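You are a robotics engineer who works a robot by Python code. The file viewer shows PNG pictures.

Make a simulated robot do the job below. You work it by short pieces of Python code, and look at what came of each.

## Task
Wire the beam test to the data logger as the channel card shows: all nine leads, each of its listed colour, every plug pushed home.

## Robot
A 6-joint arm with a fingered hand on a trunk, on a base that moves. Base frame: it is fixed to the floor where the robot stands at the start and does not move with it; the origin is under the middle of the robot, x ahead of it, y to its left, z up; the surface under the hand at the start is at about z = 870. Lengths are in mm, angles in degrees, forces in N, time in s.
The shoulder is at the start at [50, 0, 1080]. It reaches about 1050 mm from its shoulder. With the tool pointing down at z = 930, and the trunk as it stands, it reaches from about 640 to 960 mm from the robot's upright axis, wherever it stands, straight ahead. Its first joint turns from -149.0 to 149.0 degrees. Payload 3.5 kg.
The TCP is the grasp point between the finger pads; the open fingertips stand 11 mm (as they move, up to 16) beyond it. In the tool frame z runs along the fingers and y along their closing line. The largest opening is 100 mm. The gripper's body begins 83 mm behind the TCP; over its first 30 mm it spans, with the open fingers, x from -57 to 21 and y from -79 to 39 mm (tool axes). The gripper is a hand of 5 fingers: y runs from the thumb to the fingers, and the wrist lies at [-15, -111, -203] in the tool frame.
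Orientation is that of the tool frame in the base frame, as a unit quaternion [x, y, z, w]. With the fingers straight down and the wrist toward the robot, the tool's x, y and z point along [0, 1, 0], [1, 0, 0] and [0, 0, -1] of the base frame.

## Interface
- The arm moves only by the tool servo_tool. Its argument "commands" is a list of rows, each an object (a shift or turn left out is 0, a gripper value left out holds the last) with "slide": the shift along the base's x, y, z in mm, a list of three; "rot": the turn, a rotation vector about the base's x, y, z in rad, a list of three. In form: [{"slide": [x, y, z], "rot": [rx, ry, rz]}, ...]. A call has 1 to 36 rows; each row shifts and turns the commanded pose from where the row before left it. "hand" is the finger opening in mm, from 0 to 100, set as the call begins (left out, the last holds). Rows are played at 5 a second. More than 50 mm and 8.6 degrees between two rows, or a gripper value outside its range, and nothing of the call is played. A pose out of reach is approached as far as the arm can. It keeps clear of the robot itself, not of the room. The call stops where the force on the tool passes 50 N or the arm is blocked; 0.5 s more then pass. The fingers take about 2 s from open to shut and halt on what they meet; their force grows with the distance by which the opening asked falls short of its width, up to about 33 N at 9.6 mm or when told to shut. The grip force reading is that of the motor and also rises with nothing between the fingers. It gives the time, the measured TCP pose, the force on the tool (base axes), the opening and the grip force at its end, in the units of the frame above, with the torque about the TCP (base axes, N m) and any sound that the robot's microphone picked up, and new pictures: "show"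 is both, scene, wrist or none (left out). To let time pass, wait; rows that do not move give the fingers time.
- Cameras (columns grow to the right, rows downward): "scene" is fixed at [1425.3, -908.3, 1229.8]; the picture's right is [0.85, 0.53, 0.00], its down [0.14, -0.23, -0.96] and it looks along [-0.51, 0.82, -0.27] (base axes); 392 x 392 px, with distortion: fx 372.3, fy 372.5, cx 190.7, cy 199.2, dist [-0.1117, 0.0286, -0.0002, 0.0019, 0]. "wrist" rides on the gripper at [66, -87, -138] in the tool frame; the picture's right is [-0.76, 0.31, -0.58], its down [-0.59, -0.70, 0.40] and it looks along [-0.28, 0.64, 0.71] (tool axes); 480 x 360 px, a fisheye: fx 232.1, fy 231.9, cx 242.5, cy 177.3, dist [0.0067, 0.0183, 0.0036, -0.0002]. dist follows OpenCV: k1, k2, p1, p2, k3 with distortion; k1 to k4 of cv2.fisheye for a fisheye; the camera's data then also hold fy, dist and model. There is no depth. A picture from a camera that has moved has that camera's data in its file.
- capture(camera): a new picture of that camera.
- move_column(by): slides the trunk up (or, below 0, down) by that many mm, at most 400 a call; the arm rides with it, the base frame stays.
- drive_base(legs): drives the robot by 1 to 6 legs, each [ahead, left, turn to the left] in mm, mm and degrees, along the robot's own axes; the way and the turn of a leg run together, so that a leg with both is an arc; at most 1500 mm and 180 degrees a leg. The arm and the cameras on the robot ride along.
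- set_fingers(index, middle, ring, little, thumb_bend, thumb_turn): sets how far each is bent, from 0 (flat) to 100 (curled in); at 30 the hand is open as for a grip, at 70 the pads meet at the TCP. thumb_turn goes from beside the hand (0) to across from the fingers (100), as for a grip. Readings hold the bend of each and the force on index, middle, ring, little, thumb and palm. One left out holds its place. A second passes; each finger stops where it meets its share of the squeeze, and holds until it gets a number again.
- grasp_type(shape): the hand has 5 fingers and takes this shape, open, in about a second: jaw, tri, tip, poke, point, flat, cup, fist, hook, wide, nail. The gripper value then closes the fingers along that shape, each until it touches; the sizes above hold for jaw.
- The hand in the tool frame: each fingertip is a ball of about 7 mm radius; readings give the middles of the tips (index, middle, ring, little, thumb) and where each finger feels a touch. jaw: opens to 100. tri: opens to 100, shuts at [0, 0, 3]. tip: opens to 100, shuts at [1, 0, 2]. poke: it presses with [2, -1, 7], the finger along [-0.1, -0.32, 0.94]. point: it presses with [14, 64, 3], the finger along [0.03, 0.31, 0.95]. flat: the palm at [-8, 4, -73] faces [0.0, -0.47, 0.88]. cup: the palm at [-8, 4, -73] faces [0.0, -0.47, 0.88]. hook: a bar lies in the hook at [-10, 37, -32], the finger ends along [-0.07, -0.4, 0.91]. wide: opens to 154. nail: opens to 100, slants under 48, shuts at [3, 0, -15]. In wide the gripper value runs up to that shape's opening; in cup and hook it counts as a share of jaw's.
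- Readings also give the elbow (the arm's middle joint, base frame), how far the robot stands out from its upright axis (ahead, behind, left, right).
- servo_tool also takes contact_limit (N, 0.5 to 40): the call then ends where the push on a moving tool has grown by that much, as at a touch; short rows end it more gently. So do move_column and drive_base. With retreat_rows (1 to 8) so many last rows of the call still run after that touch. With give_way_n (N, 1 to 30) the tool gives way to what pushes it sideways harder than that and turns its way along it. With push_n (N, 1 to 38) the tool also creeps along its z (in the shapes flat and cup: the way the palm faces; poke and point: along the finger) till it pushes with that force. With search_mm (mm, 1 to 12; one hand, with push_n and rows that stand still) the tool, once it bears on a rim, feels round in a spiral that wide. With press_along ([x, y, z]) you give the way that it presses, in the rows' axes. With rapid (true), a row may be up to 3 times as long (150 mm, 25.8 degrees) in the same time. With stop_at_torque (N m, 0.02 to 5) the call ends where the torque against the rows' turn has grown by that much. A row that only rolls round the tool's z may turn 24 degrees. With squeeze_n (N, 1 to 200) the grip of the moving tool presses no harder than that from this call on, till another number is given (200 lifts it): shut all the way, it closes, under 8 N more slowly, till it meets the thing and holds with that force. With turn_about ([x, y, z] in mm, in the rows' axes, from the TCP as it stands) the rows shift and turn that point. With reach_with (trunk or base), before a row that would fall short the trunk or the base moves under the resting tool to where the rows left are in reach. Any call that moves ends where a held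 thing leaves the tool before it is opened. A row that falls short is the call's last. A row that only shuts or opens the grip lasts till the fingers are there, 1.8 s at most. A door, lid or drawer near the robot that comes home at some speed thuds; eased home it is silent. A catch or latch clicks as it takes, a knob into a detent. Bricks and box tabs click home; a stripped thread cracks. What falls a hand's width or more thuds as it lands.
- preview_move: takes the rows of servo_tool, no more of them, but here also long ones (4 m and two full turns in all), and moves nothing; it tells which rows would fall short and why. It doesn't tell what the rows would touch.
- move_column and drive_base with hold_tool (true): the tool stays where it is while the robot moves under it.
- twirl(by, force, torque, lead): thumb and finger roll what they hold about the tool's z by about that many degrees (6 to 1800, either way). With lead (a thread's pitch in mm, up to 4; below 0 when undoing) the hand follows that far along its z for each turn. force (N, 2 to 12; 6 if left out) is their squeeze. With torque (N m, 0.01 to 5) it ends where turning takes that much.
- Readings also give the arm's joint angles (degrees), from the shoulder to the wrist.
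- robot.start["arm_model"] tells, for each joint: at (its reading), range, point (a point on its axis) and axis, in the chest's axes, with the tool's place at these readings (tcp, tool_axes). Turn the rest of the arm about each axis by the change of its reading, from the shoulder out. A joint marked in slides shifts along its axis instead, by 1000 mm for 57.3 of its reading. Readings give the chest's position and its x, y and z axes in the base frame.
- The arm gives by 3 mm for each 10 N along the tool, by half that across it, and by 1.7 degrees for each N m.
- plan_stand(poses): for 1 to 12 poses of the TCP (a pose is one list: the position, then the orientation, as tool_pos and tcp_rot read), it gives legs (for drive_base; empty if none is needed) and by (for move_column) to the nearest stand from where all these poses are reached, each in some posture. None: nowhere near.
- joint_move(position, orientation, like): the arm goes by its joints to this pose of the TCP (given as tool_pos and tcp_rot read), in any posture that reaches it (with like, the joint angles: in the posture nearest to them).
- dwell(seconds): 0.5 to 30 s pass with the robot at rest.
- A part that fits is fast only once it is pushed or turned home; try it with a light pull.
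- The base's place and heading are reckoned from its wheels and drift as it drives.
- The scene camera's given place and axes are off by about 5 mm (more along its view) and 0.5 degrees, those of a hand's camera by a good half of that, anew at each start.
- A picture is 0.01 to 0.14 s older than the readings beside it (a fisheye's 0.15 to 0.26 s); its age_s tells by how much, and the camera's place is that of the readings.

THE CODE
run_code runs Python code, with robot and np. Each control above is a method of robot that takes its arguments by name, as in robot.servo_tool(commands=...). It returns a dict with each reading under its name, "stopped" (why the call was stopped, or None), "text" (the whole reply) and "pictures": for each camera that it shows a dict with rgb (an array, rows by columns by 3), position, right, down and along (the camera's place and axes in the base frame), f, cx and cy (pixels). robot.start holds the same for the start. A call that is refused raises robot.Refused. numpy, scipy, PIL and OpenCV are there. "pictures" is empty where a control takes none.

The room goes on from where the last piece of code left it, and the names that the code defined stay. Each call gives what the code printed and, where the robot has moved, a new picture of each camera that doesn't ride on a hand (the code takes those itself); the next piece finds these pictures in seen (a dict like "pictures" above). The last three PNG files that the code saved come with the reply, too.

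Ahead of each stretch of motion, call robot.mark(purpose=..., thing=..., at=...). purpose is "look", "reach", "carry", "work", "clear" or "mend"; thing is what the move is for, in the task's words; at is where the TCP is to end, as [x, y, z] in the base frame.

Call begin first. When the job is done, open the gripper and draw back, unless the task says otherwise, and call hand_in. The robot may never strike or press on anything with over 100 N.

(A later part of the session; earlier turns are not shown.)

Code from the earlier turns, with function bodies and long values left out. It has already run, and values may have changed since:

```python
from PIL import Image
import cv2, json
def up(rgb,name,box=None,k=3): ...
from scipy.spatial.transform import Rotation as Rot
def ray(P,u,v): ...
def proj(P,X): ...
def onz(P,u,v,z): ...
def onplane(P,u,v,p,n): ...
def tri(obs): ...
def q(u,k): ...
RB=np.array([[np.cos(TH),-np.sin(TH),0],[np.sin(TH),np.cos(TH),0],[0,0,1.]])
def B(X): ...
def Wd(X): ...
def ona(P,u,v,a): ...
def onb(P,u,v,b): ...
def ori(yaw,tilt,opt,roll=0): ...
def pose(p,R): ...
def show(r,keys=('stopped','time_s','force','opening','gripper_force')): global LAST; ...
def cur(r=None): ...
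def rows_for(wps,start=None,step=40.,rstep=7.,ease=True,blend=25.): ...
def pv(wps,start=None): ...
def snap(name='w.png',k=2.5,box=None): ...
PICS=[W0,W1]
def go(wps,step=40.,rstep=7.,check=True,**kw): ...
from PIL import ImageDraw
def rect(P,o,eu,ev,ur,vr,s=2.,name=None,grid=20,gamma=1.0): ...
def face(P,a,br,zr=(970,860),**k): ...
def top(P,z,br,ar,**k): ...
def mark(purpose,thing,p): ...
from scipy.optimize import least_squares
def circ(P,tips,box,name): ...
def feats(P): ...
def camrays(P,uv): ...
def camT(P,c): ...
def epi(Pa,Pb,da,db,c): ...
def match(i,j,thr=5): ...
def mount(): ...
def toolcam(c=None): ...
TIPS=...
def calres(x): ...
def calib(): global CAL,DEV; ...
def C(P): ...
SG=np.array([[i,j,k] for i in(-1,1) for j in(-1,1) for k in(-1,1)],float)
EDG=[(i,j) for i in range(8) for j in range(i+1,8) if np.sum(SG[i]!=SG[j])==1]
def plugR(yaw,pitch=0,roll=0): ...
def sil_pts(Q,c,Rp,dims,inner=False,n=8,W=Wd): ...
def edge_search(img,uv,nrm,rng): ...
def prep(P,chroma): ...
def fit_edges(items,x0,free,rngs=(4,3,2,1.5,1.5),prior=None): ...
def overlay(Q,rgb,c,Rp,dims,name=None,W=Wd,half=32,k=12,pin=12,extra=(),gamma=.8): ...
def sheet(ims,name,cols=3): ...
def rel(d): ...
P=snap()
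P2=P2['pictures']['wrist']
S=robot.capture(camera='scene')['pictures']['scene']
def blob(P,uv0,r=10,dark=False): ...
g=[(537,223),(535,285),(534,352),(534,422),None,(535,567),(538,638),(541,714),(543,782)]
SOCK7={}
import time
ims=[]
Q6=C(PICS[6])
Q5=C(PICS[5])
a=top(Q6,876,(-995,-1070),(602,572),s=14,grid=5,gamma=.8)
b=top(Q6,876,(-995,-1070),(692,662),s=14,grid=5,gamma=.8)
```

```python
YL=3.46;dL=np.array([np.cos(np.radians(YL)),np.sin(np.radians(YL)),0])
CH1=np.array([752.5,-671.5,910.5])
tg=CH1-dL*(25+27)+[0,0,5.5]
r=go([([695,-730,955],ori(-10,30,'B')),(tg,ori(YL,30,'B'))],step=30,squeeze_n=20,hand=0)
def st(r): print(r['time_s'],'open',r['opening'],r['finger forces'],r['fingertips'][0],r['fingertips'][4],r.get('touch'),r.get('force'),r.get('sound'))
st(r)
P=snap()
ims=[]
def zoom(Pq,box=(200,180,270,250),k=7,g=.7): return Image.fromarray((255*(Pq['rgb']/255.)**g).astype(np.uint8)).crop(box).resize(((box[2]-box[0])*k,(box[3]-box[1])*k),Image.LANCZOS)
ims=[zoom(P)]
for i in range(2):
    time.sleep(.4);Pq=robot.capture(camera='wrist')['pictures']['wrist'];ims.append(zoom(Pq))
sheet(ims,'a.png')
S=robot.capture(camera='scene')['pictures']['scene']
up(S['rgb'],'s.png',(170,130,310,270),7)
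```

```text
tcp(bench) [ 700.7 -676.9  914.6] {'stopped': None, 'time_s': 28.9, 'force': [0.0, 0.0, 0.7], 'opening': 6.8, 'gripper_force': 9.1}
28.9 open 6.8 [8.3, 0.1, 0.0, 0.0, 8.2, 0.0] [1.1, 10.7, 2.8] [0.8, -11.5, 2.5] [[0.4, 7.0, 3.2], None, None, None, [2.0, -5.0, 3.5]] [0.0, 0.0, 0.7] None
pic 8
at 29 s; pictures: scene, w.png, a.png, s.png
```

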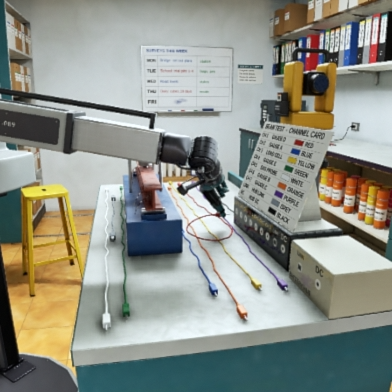

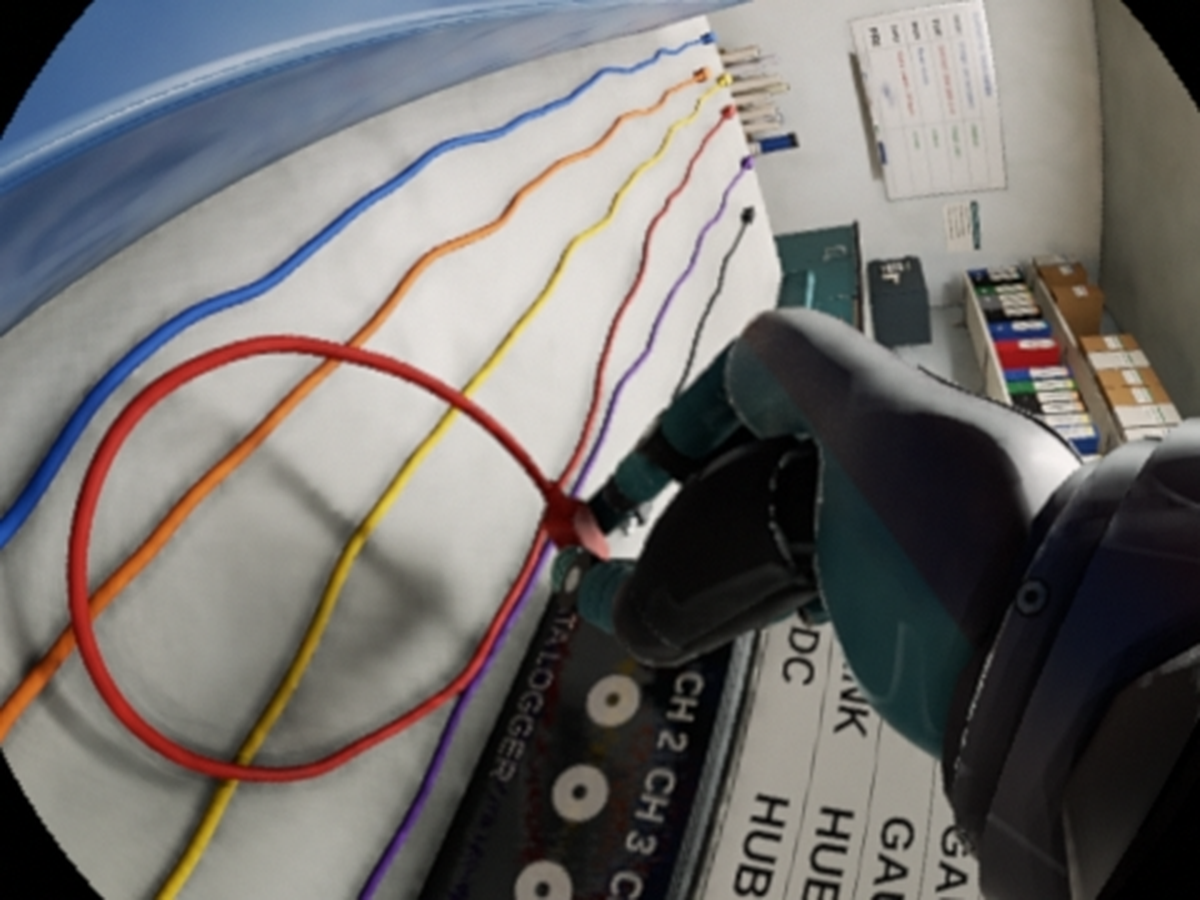

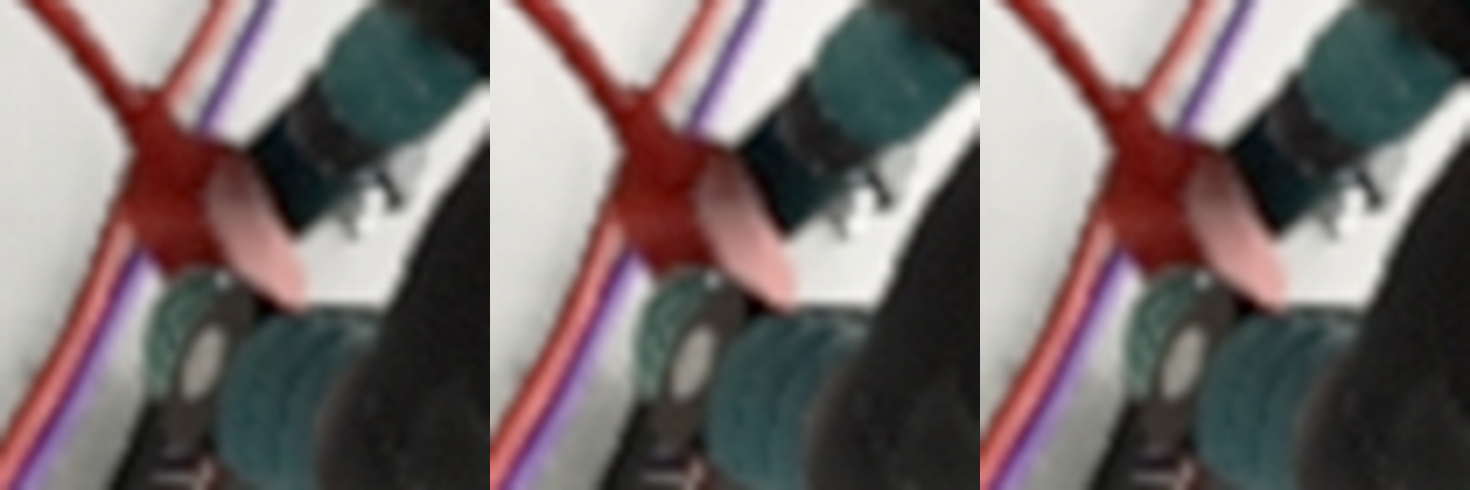

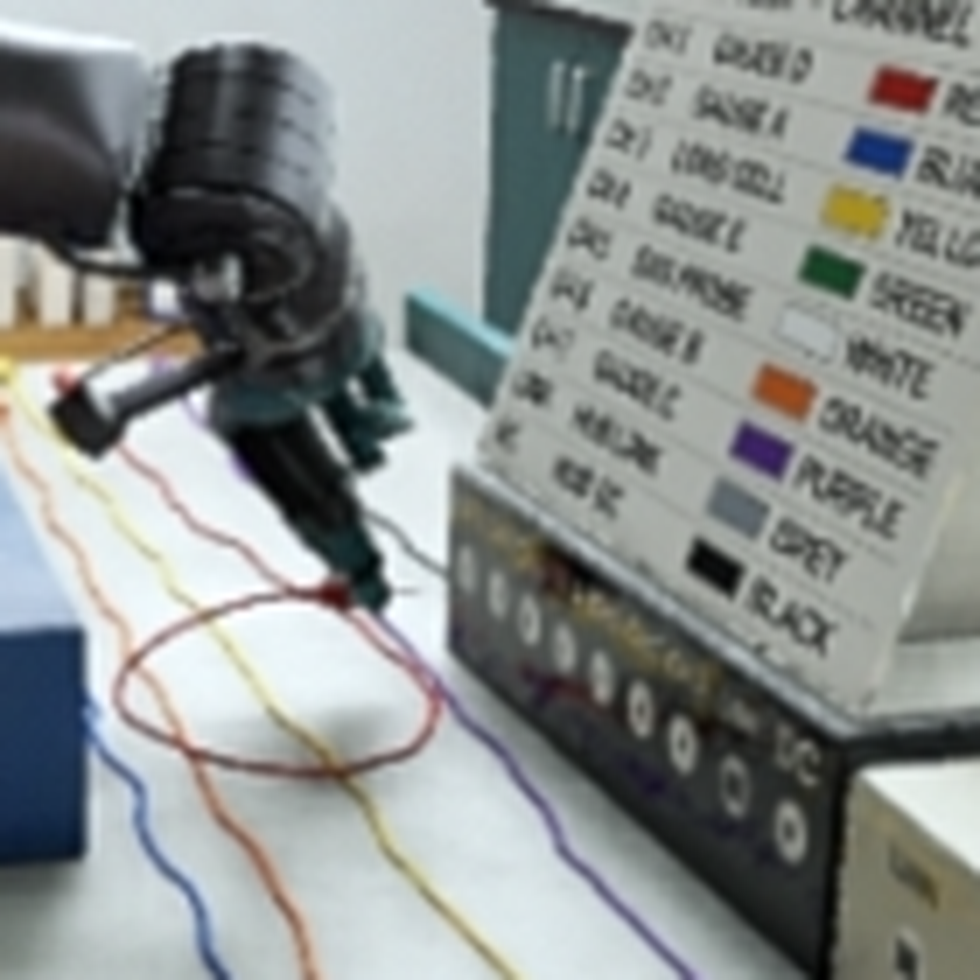

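```python
P8=PICS[8]
for i,u in [(1,(613,700)),(2,(580,793))]:
    uv,ax=blob(P8,(u[0]/2.5,u[1]/2.5),r=15);X,e=tri([(C(P8),*uv),(C(PICS[7]),*SOCK7[i])]);print(i,uv,B(X),e,B(onz(C(P8),*uv,910.5)))
for i,u in [(8,(390,75)),(7,(358,20))]:
    uv,ax=blob(PICS[4],(u[0]/2.5,u[1]/2.5),r=8 if i==8 else 7);X,e=tri([(C(PICS[4]),*uv),(C(PICS[7]),*SOCK7[i])]);print(i,uv,B(X),e)
ID=lambda X:np.array(X,float)
DIMS=np.array([25.6,11.,11.])
def inhand(opt,tilt):
    # nominal plug axes in tool frame
    return ori(0,tilt,opt).T
def drawplug(D,f,c,Rp,dims=DIMS,col=(0,255,255)):
    V=c+(SG*dims/2)@Rp.T
    for i,j in EDG: D.line([f(V[i]),f(V[j])],fill=col)
    an=np.linspace(0,2*np.pi,17)
    for x,rr in[(-dims[0]/2,3.5),(-dims[0]/2-10.5,2.5)]:
        D.line([f(c+Rp@np.array([x,rr*np.cos(t),rr*np.sin(t)])) for t in an],fill=(255,255,0))
    D.line([f(c+Rp[:,0]*dims[0]/2),f(c+Rp[:,0]*(dims[0]/2+14))],fill=(255,0,255))
def ovh(P,c,Rp,dims=DIMS,box=(205,182,260,237),k=13,g=.6):
    I=zoom(P,box,k,g);D=ImageDraw.Draw(I);Q=toolcam()
    drawplug(D,lambda X:tuple((proj(Q,X)[0]-box[:2]+.5)*k),c,Rp,dims);return I
R0=inhand('B',30);c0=R0@np.array([2.5,0.8,-6.2])
sheet([ovh(PICS[6],c0,R0),ovh(P8,c0,R0)],'a.png')
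p,R=cur()
I=zoom(S,(205,200,245,228),25,1);D=ImageDraw.Draw(I)
f=lambda X:tuple((proj(S,Wd(X))[0]-[205,200]+.5)*25)
drawplug(D,f,p+R@c0,R@R0)
for X in [CH1,CH1+[2.1,-34.7,0]]:
    x,y=f(X);D.ellipse([x-8,y-8,x+8,y+8],outline=(0,255,0))
I.save('b.png')
```

```text
1 [244.9 279.8] [ 764.9 -700.4  903.2] [0.5, 0.5] [ 751.7 -704.9  910.5]
2 [231.7 316.8] [ 766.3 -737.1  903.6] [0.2, 0.2] [ 753.5 -739.3  910.5]
8 [155.8  29.3] [ 765.9 -957.8  910.9] [1.9, 1.9]
7 [143.3   7.7] [ 764.  -918.4  910.7] [1.9, 1.9]
at 29 s; pictures: a.png, b.png
```

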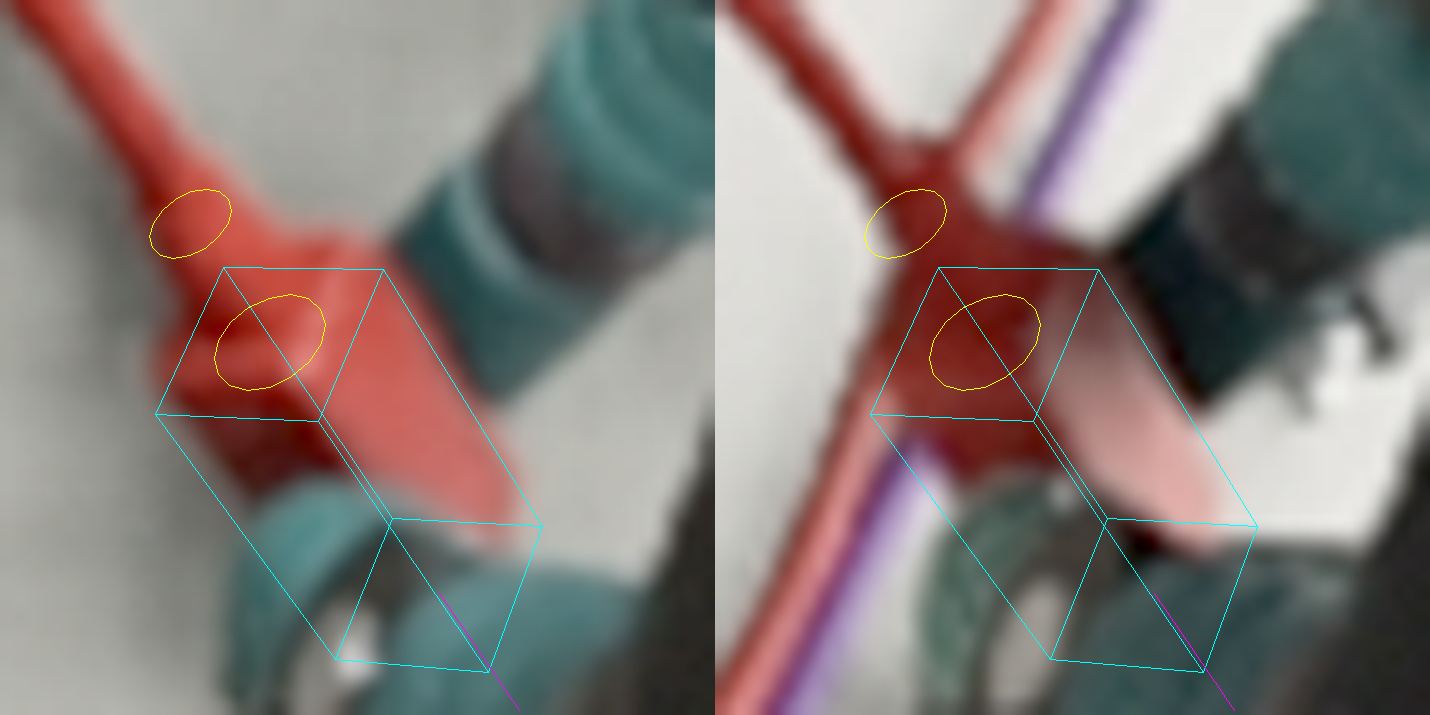

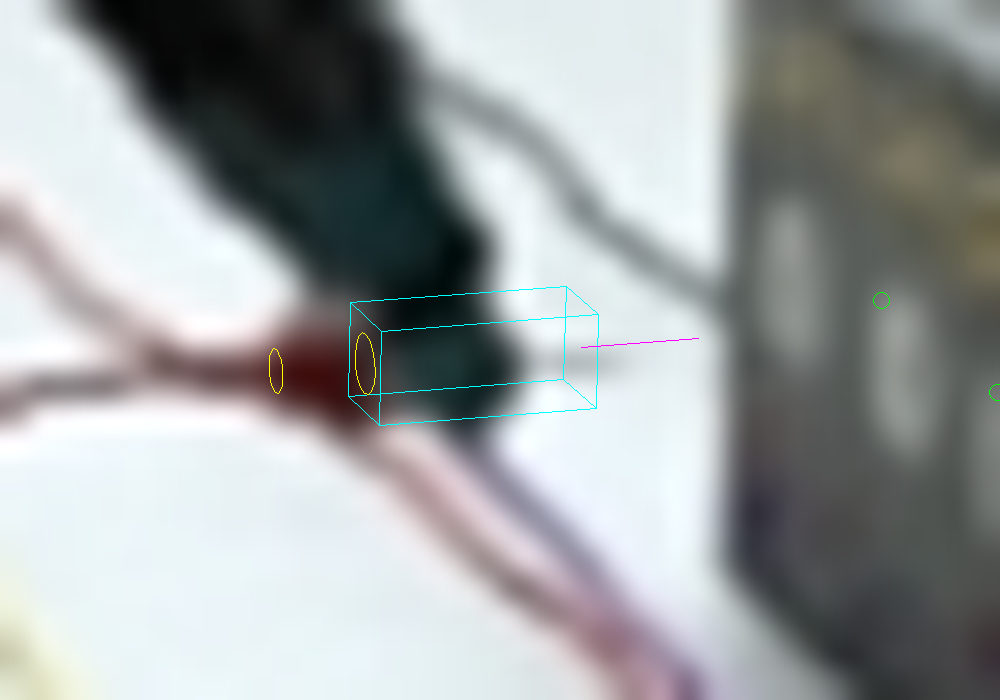

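```python
MT,MR=mount();print(MT)
MS=[m for m in [match(*ij,thr=4) for ij in[(1,2),(1,3),(2,3),(4,5),(5,6),(4,6),(7,8),(4,7),(5,7),(6,7),(4,8)]] if m is not None and len(m[2])>=8]
def lface(P,**k): return rect(C(P),CH1*[1,1,0],[-np.sin(np.radians(YL)),np.cos(np.radians(YL)),0],[0,0,1],(40,-330),(965,860),**k)
sheet([lface(PICS[i],s=3,grid=10,gamma=.7) for i in(7,8,4,6)],'a.png',1)
for P in PICS[4:]:
    p,R=P['tcp'];Rc=np.stack([P['right'],P['down'],P['along']],1);Rt=RB@R
    print(np.round(Rt.T@(np.array(P['position'])-Wd(p))-MT,2).tolist(),np.round(Rot.from_matrix(MR.T@Rt.T@Rc).as_rotvec(degrees=True),2).tolist())
```

```text
[  65.7  -86.9 -138.6]
1 2 82 22 0.23
1 3 122 66 1.09
2 3 105 64 0.37
4 5 99 66 0.36
5 6 185 158 0.3
4 6 71 40 0.33
7 8 100 14 0.6
4 7 32 7 1.49
5 7 30 4 1.93
6 7 24 3 0.95
4 8 27 0 None
[0.04, -1.43, 1.1] [-0.03, 0.07, -0.09]
[-0.28, 0.89, -0.34] [0.1, 0.02, -0.03]
[-1.06, 0.18, -0.54] [-0.12, -0.01, 0.07]
[-0.77, -0.35, 0.58] [0.05, 0.07, 0.06]
[1.26, 0.56, 0.04] [-0.02, 0.02, 0.08]
at 29 s; pictures: a.png
```

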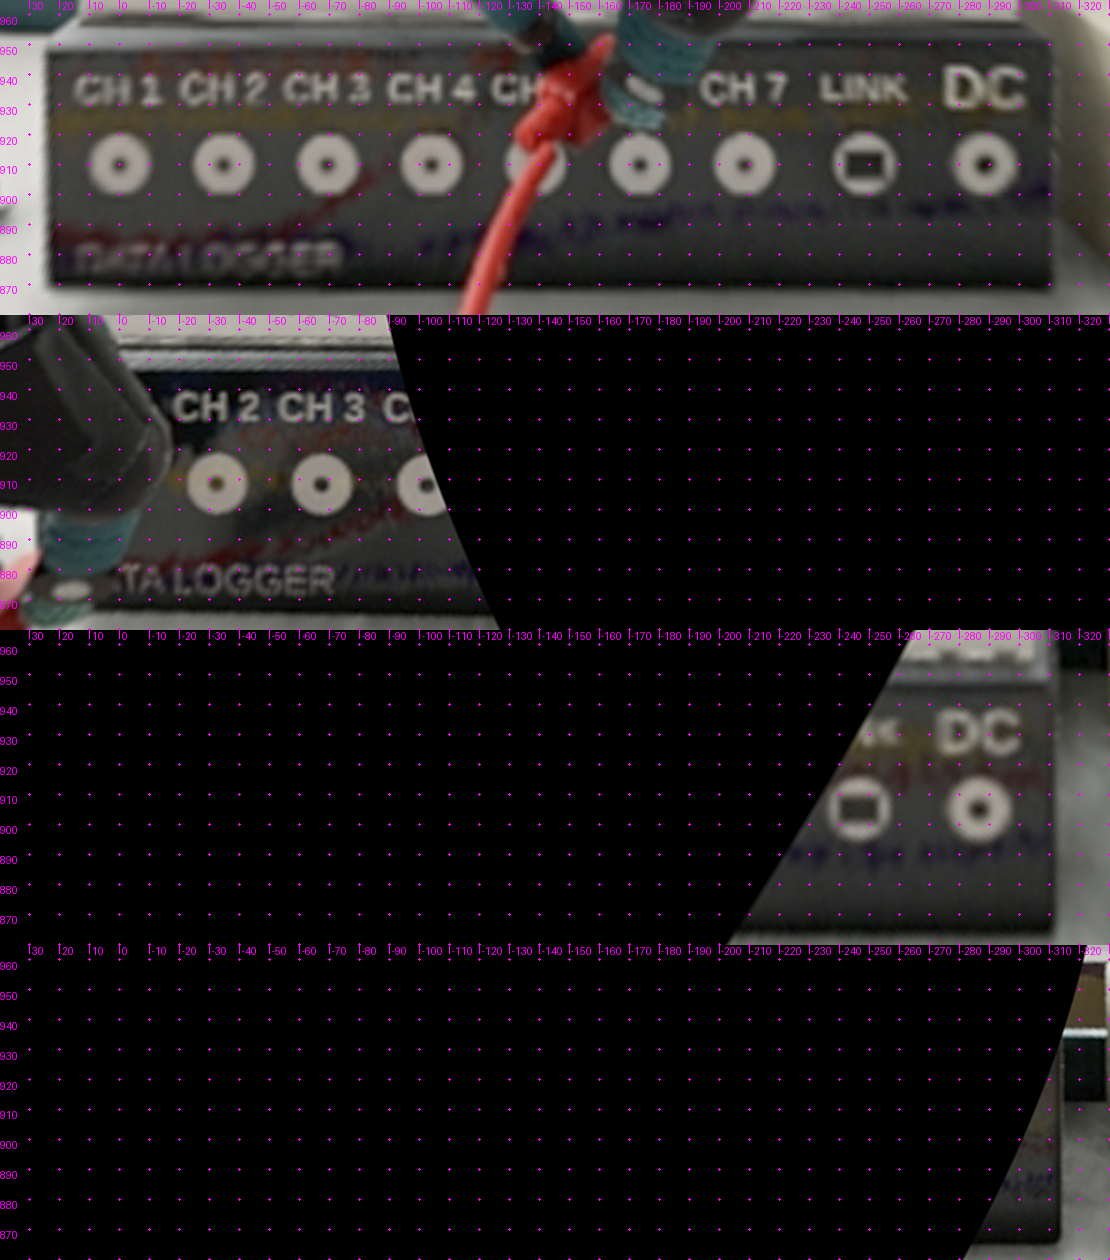

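```python
TZ=869.9
def avgP(P):
    """camera pose averaged from its own data and the tool reading (both noisy)"""
    p,R=P['tcp'];Rt=RB@R;Rc=np.stack([P['right'],P['down'],P['along']],1)
    o=(np.array(P['position'])+Wd(p)+Rt@MT)/2;Rm=Rot.from_matrix(np.array([Rc,Rt@MR])).mean().as_matrix()
    Q=dict(P);Q.update(position=o,right=Rm[:,0],down=Rm[:,1],along=Rm[:,2]);return Q
def app(P,c):
    o,Rc=camT(P,c);Q=dict(P);Q.update(position=o,right=Rc[:,0],down=Rc[:,1],along=Rc[:,2]);return Q
OBS=[]  # (pic, landmark, uv, sigma)
for i,uv in SOCK7.items(): OBS.append((7,('L',i),uv,.25))
for i,u in [(1,(613,700)),(2,(580,793))]: OBS.append((8,('L',i),blob(P8,(u[0]/2.5,u[1]/2.5),r=15)[0],.25))
for i,u in [(8,(390,75))]: OBS.append((4,('L',i),blob(PICS[4],(u[0]/2.5,u[1]/2.5),r=8)[0],.25))
for k,us in {2:[(0,(394,55)),(1,(486,201)),(2,(569,337))],3:[(2,(207,32)),(3,(279,155)),(4,(353,274)),(5,(423,381)),(6,(484,469))]}.items():
    for i,u in us: OBS.append((k,('R',i),blob(PICS[k],(u[0]/2.5,u[1]/2.5),r=13 if k==2 else 10)[0],.25))
for n,c0_ in dict(blue=(587.5,-1033),purple=(726,-1044),orange=(616,-1119),red=(692,-1114)).items():
    for k in (4,5,6):
        if n=='red' and k==6: continue
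        Q=C(PICS[k]);f=lambda x:(np.array([x[0],x[1],875.4]),plugR(x[2]),np.array([25.3,11,11.]))
        x,e=fit_edges([(Q,prep(PICS[k],1),f,Wd,None)],[*c0_,-90],range(3));OBS.append((k,('P',n),proj(Q,Wd(f(x)[0]))[0],.4))
# bottom edge of logger: points picked by edge search
EOBS=[]
eL=np.array([-np.sin(np.radians(YL)),np.cos(np.radians(YL)),0])
for k,ss,z0 in[(7,np.arange(-90,-300,-20),868.5),(8,np.arange(-30,-110,-15),866),(4,np.arange(-230,-300,-15),863.5)]:
    Q=C(PICS[k]);X=CH1*[1,1,0]+ss[:,None]*eL+[0,0,z0];uv=proj(Q,Wd(X));t=proj(Q,Wd(X+eL))-uv;t/=np.linalg.norm(t,axis=1,keepdims=True);n=np.stack([-t[:,1],t[:,0]],1)
    d,g=edge_search(prep(PICS[k],0),uv,n,2.5);EOBS.append((k,uv+n*d[:,None]))
PN=dict(La=752.5,Lb=-671.5,Ly=3.46,Lp=34.7,Lz=911,L7=248,L8=288,Ra=436,Rb=-342,Ry=0,Rp=71,Rz=911)
for n,c0_ in dict(blue=(587.5,-1033),purple=(726,-1044),orange=(616,-1119),red=(692,-1114)).items(): PN[n+'a'],PN[n+'b']=c0_
def land(v,l):
    if l[0] in'LR':
        k=l[0];y=np.radians(v[k+'y']);s=v['L%d'%l[1]] if(k=='L' and l[1]>6) else v[k+'p']*l[1]
        return np.array([v[k+'a']+s*np.sin(y),v[k+'b']-s*np.cos(y),v[k+'z']])
    if l[0]=='P': return np.array([v[l[1]+'a'],v[l[1]+'b'],TZ+5.5])
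def ba(useavg=True,sp=.5,sr=.06,tipsig=.8):
    global CAL,DEV,V
    keys=list(PN);ids=sorted({o[0] for o in OBS}|{m[0] for m in MS}|{m[1] for m in MS});base={i:(avgP(PICS[i]) if useavg else PICS[i]) for i in ids}
    def res(x):
        c=x[:6];v=dict(zip(keys,x[6:6+len(keys)]));d=x[6+len(keys):].reshape(-1,6)
        e=[c[:3]/3,c[3:]/0.3,(d[:,:3]/sp).ravel(),(d[:,3:]/sr).ravel()]
        Qs={i:app(app(base[i],d[n]),c) for n,i in enumerate(ids)}
        for t,uv in TIPS: e.append((proj(toolcam(c),t)[0]-uv)/tipsig)
        for k,l,uv,s in OBS: e.append((proj(Qs[k],Wd(land(v,l)))[0]-uv)/s)
        y=np.radians(v['Ly']);nn=np.array([np.cos(y),np.sin(y),0])
        for k,uv in EOBS:
            Q=Qs[k];dd=B(camrays(Q,uv)@np.stack([Q['right'],Q['down'],Q['along']]));o=B(Q['position'])
            t=(np.array([v['La'],v['Lb'],0])-o)@nn/(dd@nn);e.append((o[2]+t*dd[:,2]-TZ)/2.)
        for i,j,A,Bb in MS:
            r=epi(Qs[i],Qs[j],A,Bb,np.zeros(6))/0.4; e.append(np.sign(r)*np.sqrt(2*np.log1p(r*r/2)))
        return np.concatenate(e)
    s=least_squares(res,np.r_[CAL,[PN[k] for k in keys],np.zeros(6*len(ids))]);x=s.x
    sd=np.sqrt(np.diag(np.linalg.pinv(s.jac.T@s.jac)))
    CAL=x[:6];V=dict(zip(keys,x[6:6+len(keys)]));DEV=dict(zip(ids,x[6+len(keys):].reshape(-1,6)))
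    print('cost',round(s.cost,1),'cal',np.round(CAL,2).tolist(),np.round(sd[:6],2).tolist());print({k:round(float(v),2) for k,v in V.items()})
    print([np.round(proj(toolcam(),t)[0]-uv,1).tolist() for t,uv in TIPS])
    for i in ids: print(i,np.round(DEV[i],2).tolist())
ba(False);ba(True)
```

```text
cost 240.5 cal [0.87, -0.36, -3.24, -0.68, -0.13, 0.07] [0.4, 0.43, 0.48, 0.1, 0.09, 0.08]
{'La': 747.41, 'Lb': -672.51, 'Ly': 3.31, 'Lp': 34.33, 'Lz': 912.53, 'L7': 245.62, 'L8': 285.39, 'Ra': 433.47, 'Rb': -341.61, 'Ry': -0.28, 'Rp': 71.34, 'Rz': 914.92, 'bluea': 586.19, 'blueb': -1031.27, 'purplea': 725.22, 'purpleb': -1041.18, 'orangea': 614.64, 'orangeb': -1117.39, 'reda': 690.31, 'redb': -1111.71}
[[-1.0, 1.0], [-0.7, -0.4], [0.5, 0.2], [1.0, 0.7]]
1 [0.32, 0.36, 0.17, -0.02, 0.04, 0.07]
2 [-0.29, -0.78, 0.23, 0.04, -0.05, -0.07]
3 [0.32, 0.3, -0.19, 0.02, 0.0, -0.02]
4 [0.89, 0.14, 0.28, -0.03, 0.07, 0.05]
5 [-0.72, -0.22, -0.65, -0.02, -0.02, 0.02]
6 [0.07, -0.27, 0.46, 0.05, -0.01, -0.03]
7 [-0.53, -0.29, 0.14, -0.0, -0.12, 0.03]
8 [0.07, 0.1, -0.54, -0.03, 0.08, -0.05]
cost 237.5 cal [1.04, -0.59, -2.93, -0.74, -0.19, 0.08] [0.4, 0.43, 0.48, 0.1, 0.09, 0.08]
{'La': 747.44, 'Lb': -672.53, 'Ly': 3.31, 'Lp': 34.29, 'Lz': 912.59, 'L7': 245.5, 'L8': 285.3, 'Ra': 433.94, 'Rb': -341.43, 'Ry': -0.35, 'Rp': 71.46, 'Rz': 914.38, 'bluea': 586.4, 'blueb': -1030.99, 'purplea': 725.09, 'purpleb': -1040.94, 'orangea': 614.72, 'orangeb': -1116.97, 'reda': 690.24, 'redb': -1111.33}
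[[-0.9, 1.0], [-0.8, -0.2], [0.5, 0.2], [1.0, 0.9]]
1 [0.47, 0.3, 0.09, -0.01, 0.06, 0.08]
2 [-0.05, -0.83, 0.05, 0.02, -0.05, -0.05]
3 [-0.09, 0.28, 0.03, 0.04, -0.02, -0.05]
4 [0.53, 0.51, 0.27, -0.03, 0.06, 0.01]
5 [-0.58, -0.64, -0.56, 0.02, -0.02, 0.01]
6 [0.38, -0.22, 0.36, -0.0, -0.01, 0.0]
7 [-0.28, -0.17, 0.23, -0.01, -0.09, 0.03]
8 [-0.23, -0.14, -0.44, -0.02, 0.06, -0.04]
at 29 s; pictures: none, as the robot has not moved
```

```python
def C(P): return app(avgP(P),CAL)
def thumbmask(P):
    m=np.full((360,480),255,np.uint8);u,v=proj(toolcam(),P['tips'][4])[0]
    cv2.circle(m,(int(round(u)),int(round(v))),12,0,-1)
    cv2.fillPoly(m,[np.array([(u,v-11),(u+12,v-6),(u+24,v-6),(u+40,v-40),(u+60,v+40),(u,v+25)]).round().astype(np.int32)],0)
    return m
def hpose(x,R0):
    Rp=R0@plugR(x[3],x[4],x[5]);return R0@x[:3],Rp
def fit_hand(P,x0,R0,prior=(3,.7,1.,5,5,8),chroma=1,dims=DIMS,rngs=(4,3,2,1.5,1.5),mask=None):
    f=lambda x:(*hpose(x,R0),dims)
    x,e=fit_edges([(toolcam(),prep(P,chroma),f,ID,thumbmask(P) if mask is None else mask)],x0,range(6),rngs=rngs,prior=np.array(prior)*1.0)
    c,Rp=hpose(x,R0);tip=R0.T@(c+Rp[:,0]*(dims[0]/2+14))
    print('plug fwd,left,up,yaw,pitch,roll',x,'tip',tip,'rms',round(e,2));return x
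x6=fit_hand(PICS[6],[0,.8,-6.3,0,0,0],R0,prior=(5,1,.3,5,1,3))
x8=fit_hand(PICS[8],x6,R0)
sheet([ovh(PICS[6],*hpose(x6,R0)),ovh(P8,*hpose(x8,R0))],'a.png')
p,R=cur()
def ovs(S,c,Rp,pts,name,dims=DIMS,half=(22,14),k=25):
    u,v=np.round(proj(S,Wd(c+Rp[:,0]*15))[0]).astype(int);box=(u-half[0],v-half[1],u+half[0],v+half[1])
    I=zoom(S,box,k,1);D=ImageDraw.Draw(I)
    f=lambda X:tuple((proj(S,Wd(X))[0]-box[:2]+.5)*k)
    drawplug(D,f,c,Rp,dims)
    for X in pts:
        x,y=f(X);D.ellipse([x-8,y-8,x+8,y+8],outline=(0,255,0))
    I.save(name)
c,Rp=hpose(x8,R0);ovs(S,p+R@c,R@Rp,[land(V,('L',i)) for i in range(3)],'b.png')
```

```text
plug fwd,left,up,yaw,pitch,roll [ 0.   2.6 -6.3 -3.1 -0.3  0. ] tip [26.8  1.1 -6.4] rms 0.37
plug fwd,left,up,yaw,pitch,roll [-0.4  2.6 -6.5 -4.7 -3.3  3. ] tip [26.3  0.4 -8. ] rms 0.34
at 29 s; pictures: a.png, b.png
```

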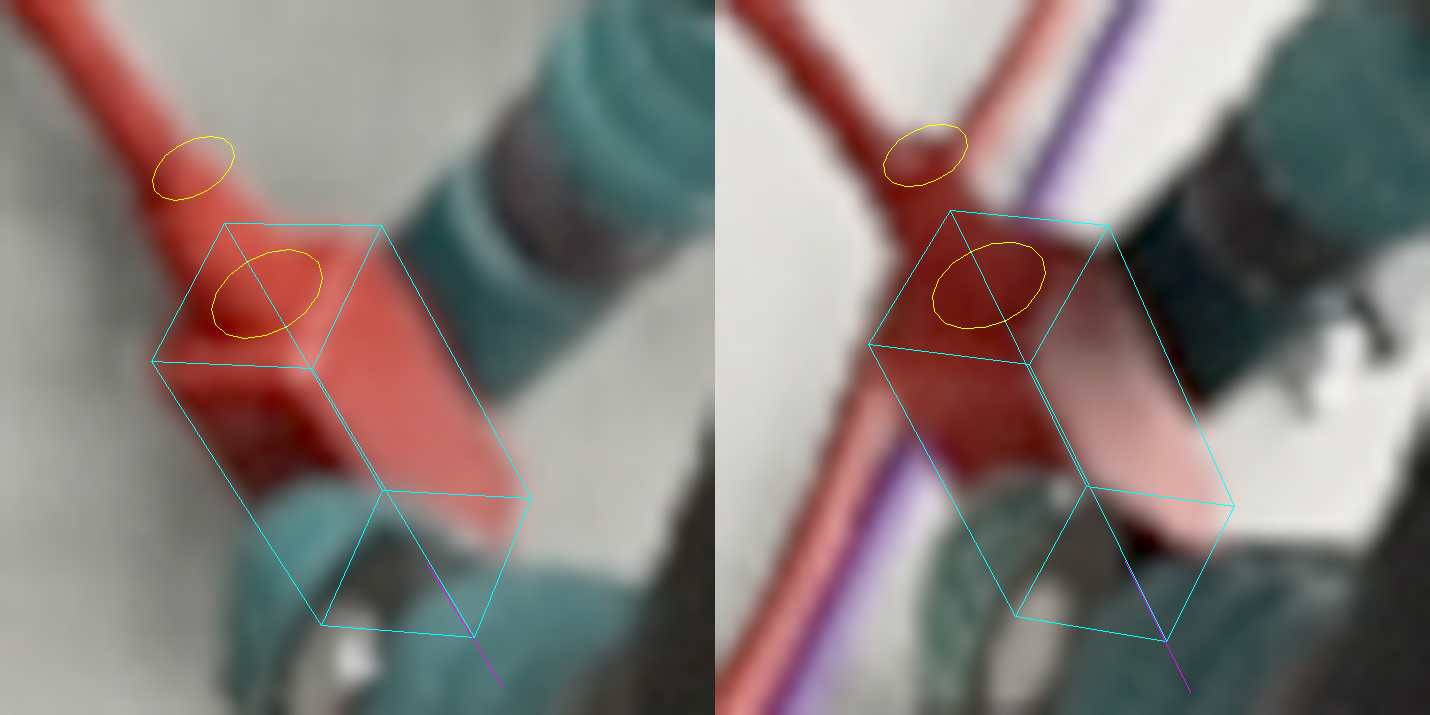

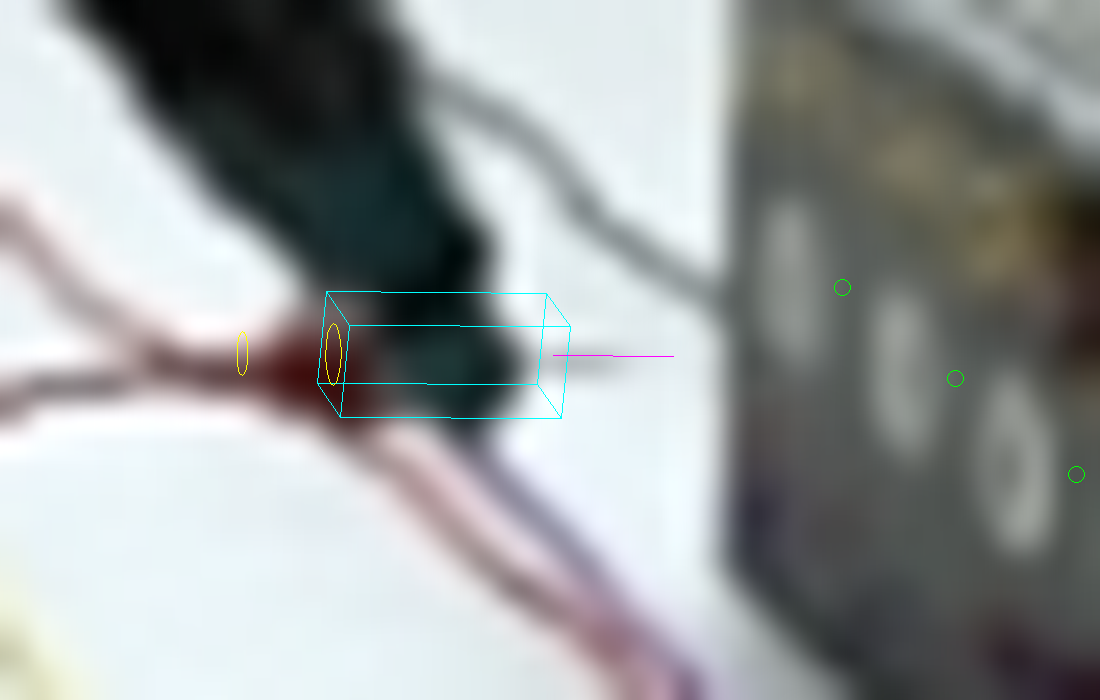

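```python
def dvec(yaw): return np.array([np.cos(np.radians(yaw)),np.sin(np.radians(yaw)),0])
def aim(x,R0,sock,yaw,gap,useroll=False,L=12.8+14):
    """tool pose that puts the pin tip 'gap' before the socket mouth, plug axis along yaw"""
    xx=np.array(x,float)
    if not useroll: xx[5]=0
    c,Rp=hpose(xx,R0);Rt=plugR(yaw)@Rp.T;tip=c+Rp[:,0]*L
    return sock-dvec(yaw)*gap-Rt@tip,Rt
def depth(x,R0,sock,yaw,L=26.8):
    p,R=cur();c,Rp=hpose(x,R0);t=p+R@(c+Rp[:,0]*L)-sock;return plugR(yaw).T@t
xh=np.array([-0.7,2.0,-6.8,-4,-2.2,0]);SK=land(V,('L',0));YL=V['Ly']
tp,tR=aim(xh,R0,SK,YL,5);print(tp)
mark('work','red plug into logger CH 1',aim(xh,R0,SK,YL,-14)[0])
r=go([(tp,tR)],step=12);st(r);print(depth(xh,R0,SK,YL))
P=snap(None);x9=fit_hand(P,x8,R0)
S=robot.capture(camera='scene')['pictures']['scene']
p,R=cur();c,Rp=hpose(x9,R0);ovs(S,p+R@c,R@Rp,[land(V,('L',i)) for i in range(3)],'b.png')
ovh(P,c,Rp).save('a.png');up(P['rgb'],'w.png',k=2.5)
```

```text
[ 716.4 -676.3  919.4]
tcp(bench) [ 717.3 -675.2  920.1] {'stopped': None, 'time_s': 29.7, 'force': [-0.3, 0.0, -0.4], 'opening': 6.7, 'gripper_force': 9.1}
29.7 open 6.7 [8.5, 0.1, 0.0, 0.0, 8.4, 0.0] [1.1, 10.7, 2.8] [0.8, -11.5, 2.5] [[0.5, 6.2, 3.3], None, None, None, [0.9, -7.2, 3.2]] [-0.3, 0.0, -0.4] None
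[-4.   1.1  0.6]
pic 9
plug fwd,left,up,yaw,pitch,roll [ 1.1  1.8 -6.8 -3.2 -2.9  3.3] tip [27.8  0.3 -8.2] rms 0.31
at 30 s; pictures: scene, b.png, a.png, w.png
```

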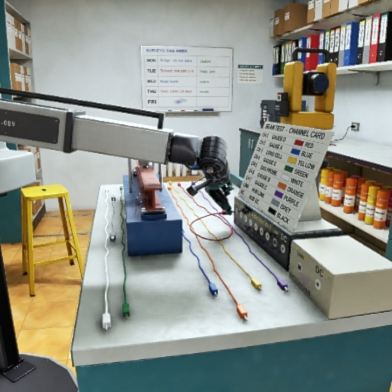

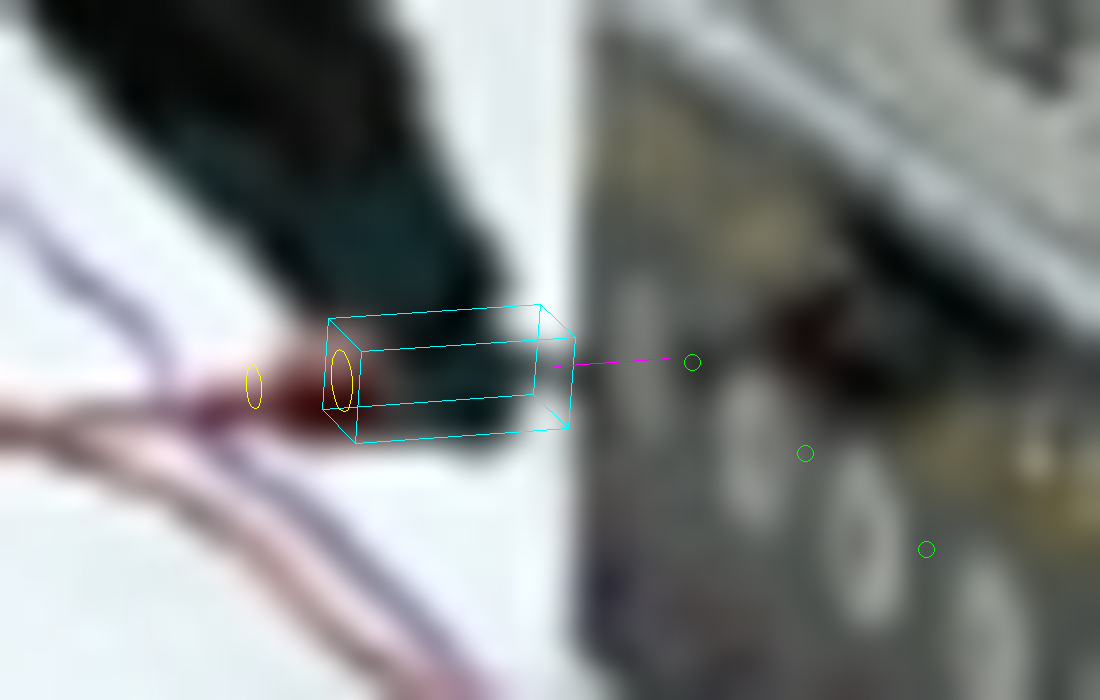

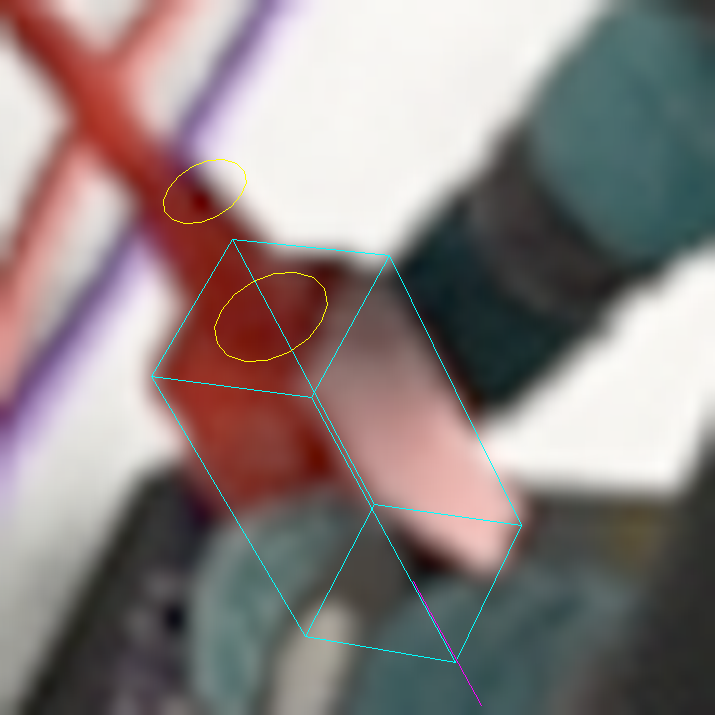

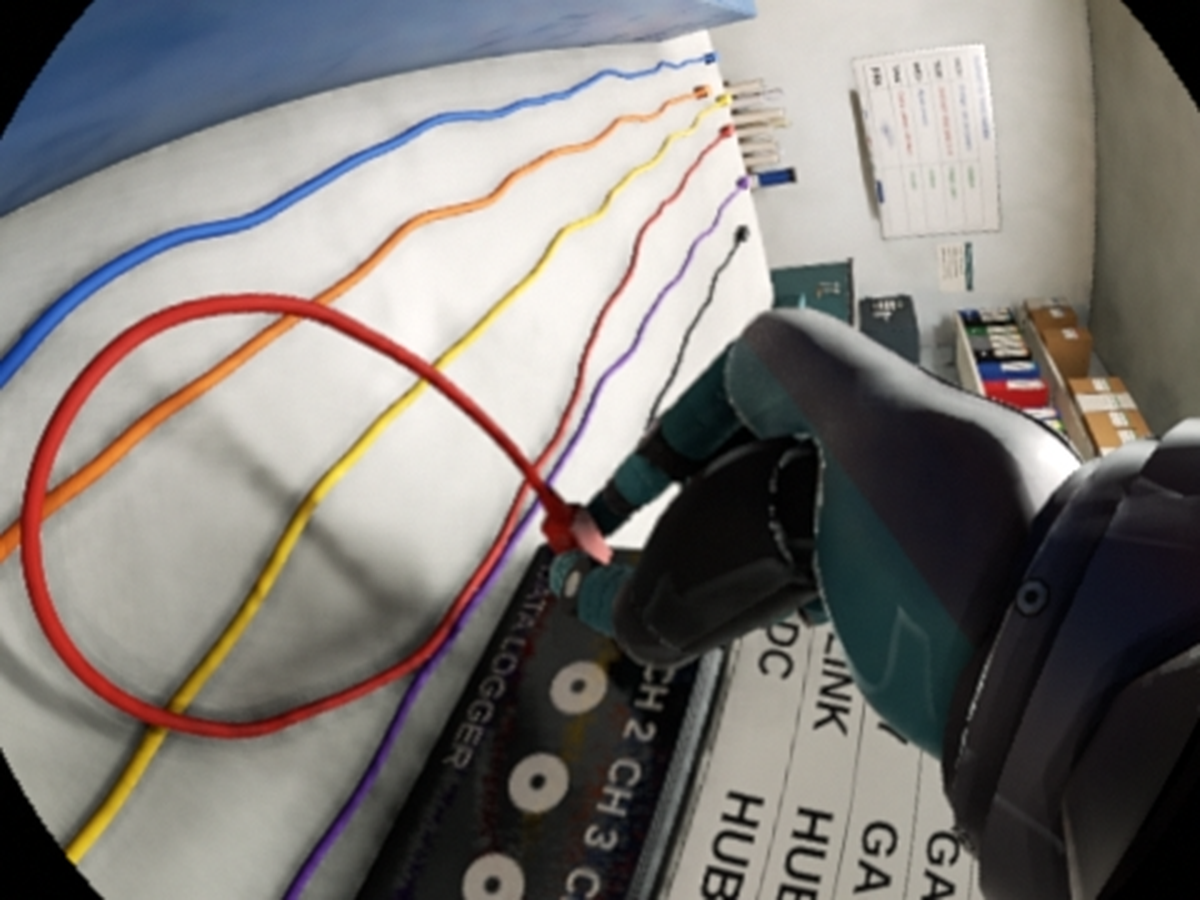

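```python
r=robot.servo_tool(commands=[rel(dvec(YL)*1.5)]*14,contact_limit=4);show(r);st(r);print(depth(xh,R0,SK,YL));print(r['text'][-400:])
P=snap(None);x10=fit_hand(P,x9,R0);ovh(P,*hpose(x10,R0)).save('a.png')
S=robot.capture(camera='scene')['pictures']['scene']
p,R=cur();c,Rp=hpose(x10,R0);ovs(S,p+R@c,R@Rp,[land(V,('L',i)) for i in range(3)],'b.png')
```

```text
tcp(bench) [ 725.  -677.6  920.3] {'stopped': "stopped in row 8: the force on the tool changed by as much as was asked; the commanded pose now lies on the row's line, as far along as the tool got", 'time_s': 31.9, 'force': [2.0, -3.3, 0.1], 'opening': 10.5, 'gripper_force': 18.3}
31.9 open 10.5 [15.8, 0.0, 0.0, 0.0, 18.7, 0.1] [2.6, 11.4, 2.6] [1.7, -9.9, 1.8] [[2.9, 6.6, 2.8], None, None, None, [1.6, -4.7, 2.4]] [2.0, -3.3, 0.1] None
[ 3.5 -1.8  0.8]
runk travel left (down, up): [-707.0, 3.0]
robot x, y, heading: [375.8, -483.0, -0.2]
stands out: [691.0, 348.0, 516.0, 310.0]
chest position: [374.4, -481.7, 1212.1]
chest axes: [[1.0, -0.0055, 0.0005], [0.0055, 1.0, -0.0012], [-0.0005, 0.0012, 1.0]]
stopped in row 8: the force on the tool changed by as much as was asked; the commanded pose now lies on the row's line, as far along as the tool got
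pic 10
plug fwd,left,up,yaw,pitch,roll [-1.2  1.7 -6.9  0.3 -2.   1.6] tip [25.6  1.8 -7.8] rms 0.32
at 32 s; pictures: scene, a.png, b.png
```

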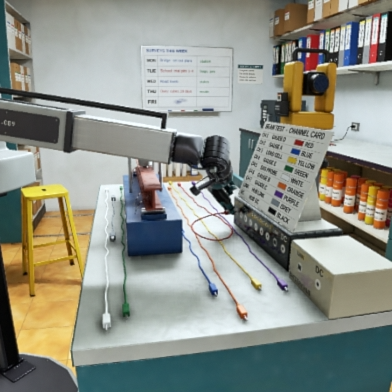

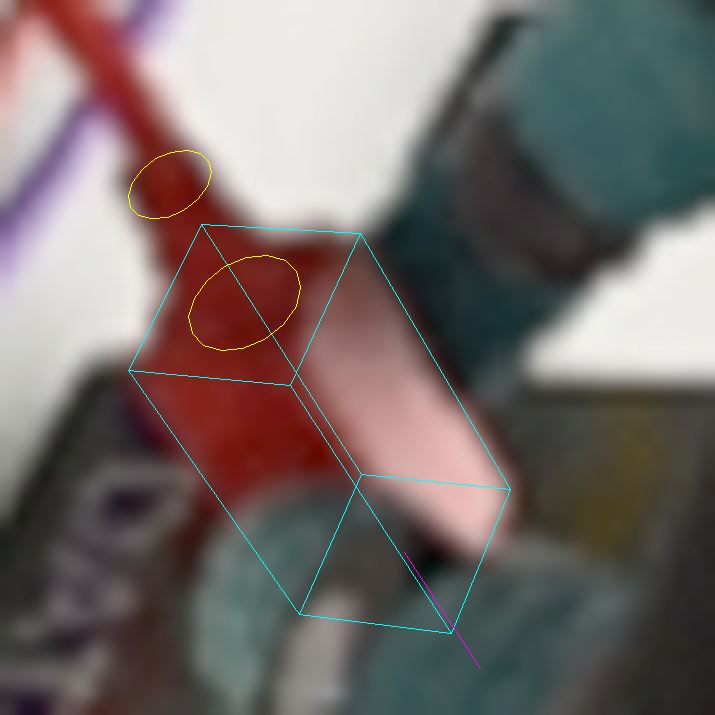

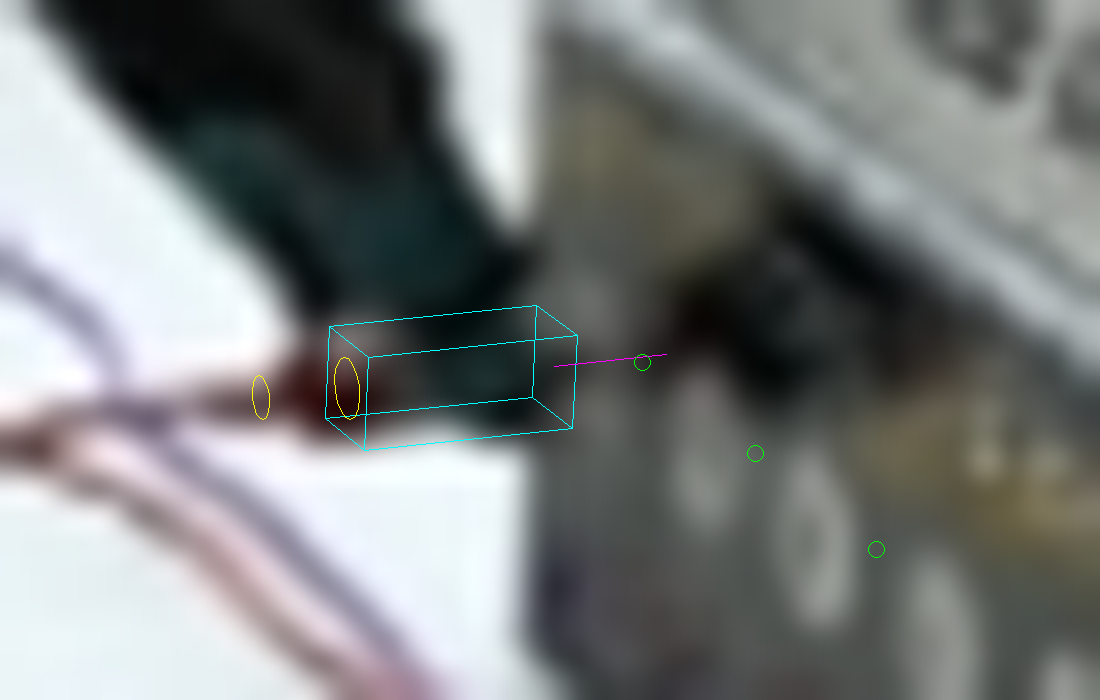

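```python
print(r['text'])
print(B(r['force']),np.round(B(r['moment']),3).tolist())
p,R=cur();print(np.round(Rot.from_matrix(R@tR.T).as_rotvec(degrees=True),2).tolist())
def sockfix(P,ids,r=15):
    Q=C(P);out=[]
    for i in ids:
        X=land(V,('L',i));uv0=proj(Q,Wd(X))[0];uv,ax=blob(P,uv0,r=r)
        Y=B(onplane(Q,*uv,Wd(X),Wd(dvec(V['Ly']))));out.append(plugR(V['Ly']).T@(Y-X))
    return np.array(out)
for k in(8,9,10): print(k,PICS[k]['tcp'][0],B(PICS[k]['position']),np.round(sockfix(PICS[k],[1,2]),2).tolist())
```

```text
time_s: 31.9
tool_pos: [992.3, -1.1, 920.3]
tcp_rot: [-0.407, 0.871, 0.118, 0.249]
force: [2.0, -3.3, 0.1]
moment: [0.0, 0.0, -0.05]
opening: 10.5
gripper_force: 18.3
shape: tip
bend: [68.0, 100.0, 100.0, 100.0, 67.0, 100.0]
finger forces: [15.8, 0.0, 0.0, 0.0, 18.7, 0.1]
fingertips: [[2.6, 11.4, 2.6], [-8.3, -15.4, -48.8], [-22.9, -19.1, -55.4], [-32.5, -16.9, -62.9], [1.7, -9.9, 1.8]]
touch: [[2.9, 6.6, 2.8], -, -, -, [1.6, -4.7, 2.4]]
joint angles: [-30.1, 80.8, 0.0, 12.1, 48.3, -73.0, -133.0]
elbow: [931.1, -197.3, 1118.7]
joints allow a turn about the tool's z of: [100.0, -60.0]
trunk travel left (down, up): [-707.0, 3.0]
robot x, y, heading: [375.8, -483.0, -0.2]
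stands out: [691.0, 348.0, 516.0, 310.0]
chest position: [374.4, -481.7, 1212.1]
chest axes: [[1.0, -0.0055, 0.0005], [0.0055, 1.0, -0.0012], [-0.0005, 0.0012, 1.0]]
stopped in row 8: the force on the tool changed by as much as was asked; the commanded pose now lies on the row's line, as far along as the tool got
[-0.8 -3.8  0.1] [0.0, 0.0, -0.05]
[0.29, 0.25, -0.17]
8 [ 700.7 -676.9  914.6] [ 578.4 -769.6 1001.8] [[-0.0, 0.19, -0.06], [-0.0, 0.24, -0.14]]
9 [ 717.3 -675.2  920.1] [ 599.6 -779.1 1002.5] [[-0.0, -1.61, 3.39], [-0.0, -0.86, 3.51]]
10 [ 725.  -677.6  920.3] [ 607.4 -778.4 1003.5] [[-0.0, -0.12, 1.1], [-0.0, -0.0, 1.04]]
at 32 s; pictures: none, as the robot has not moved
```

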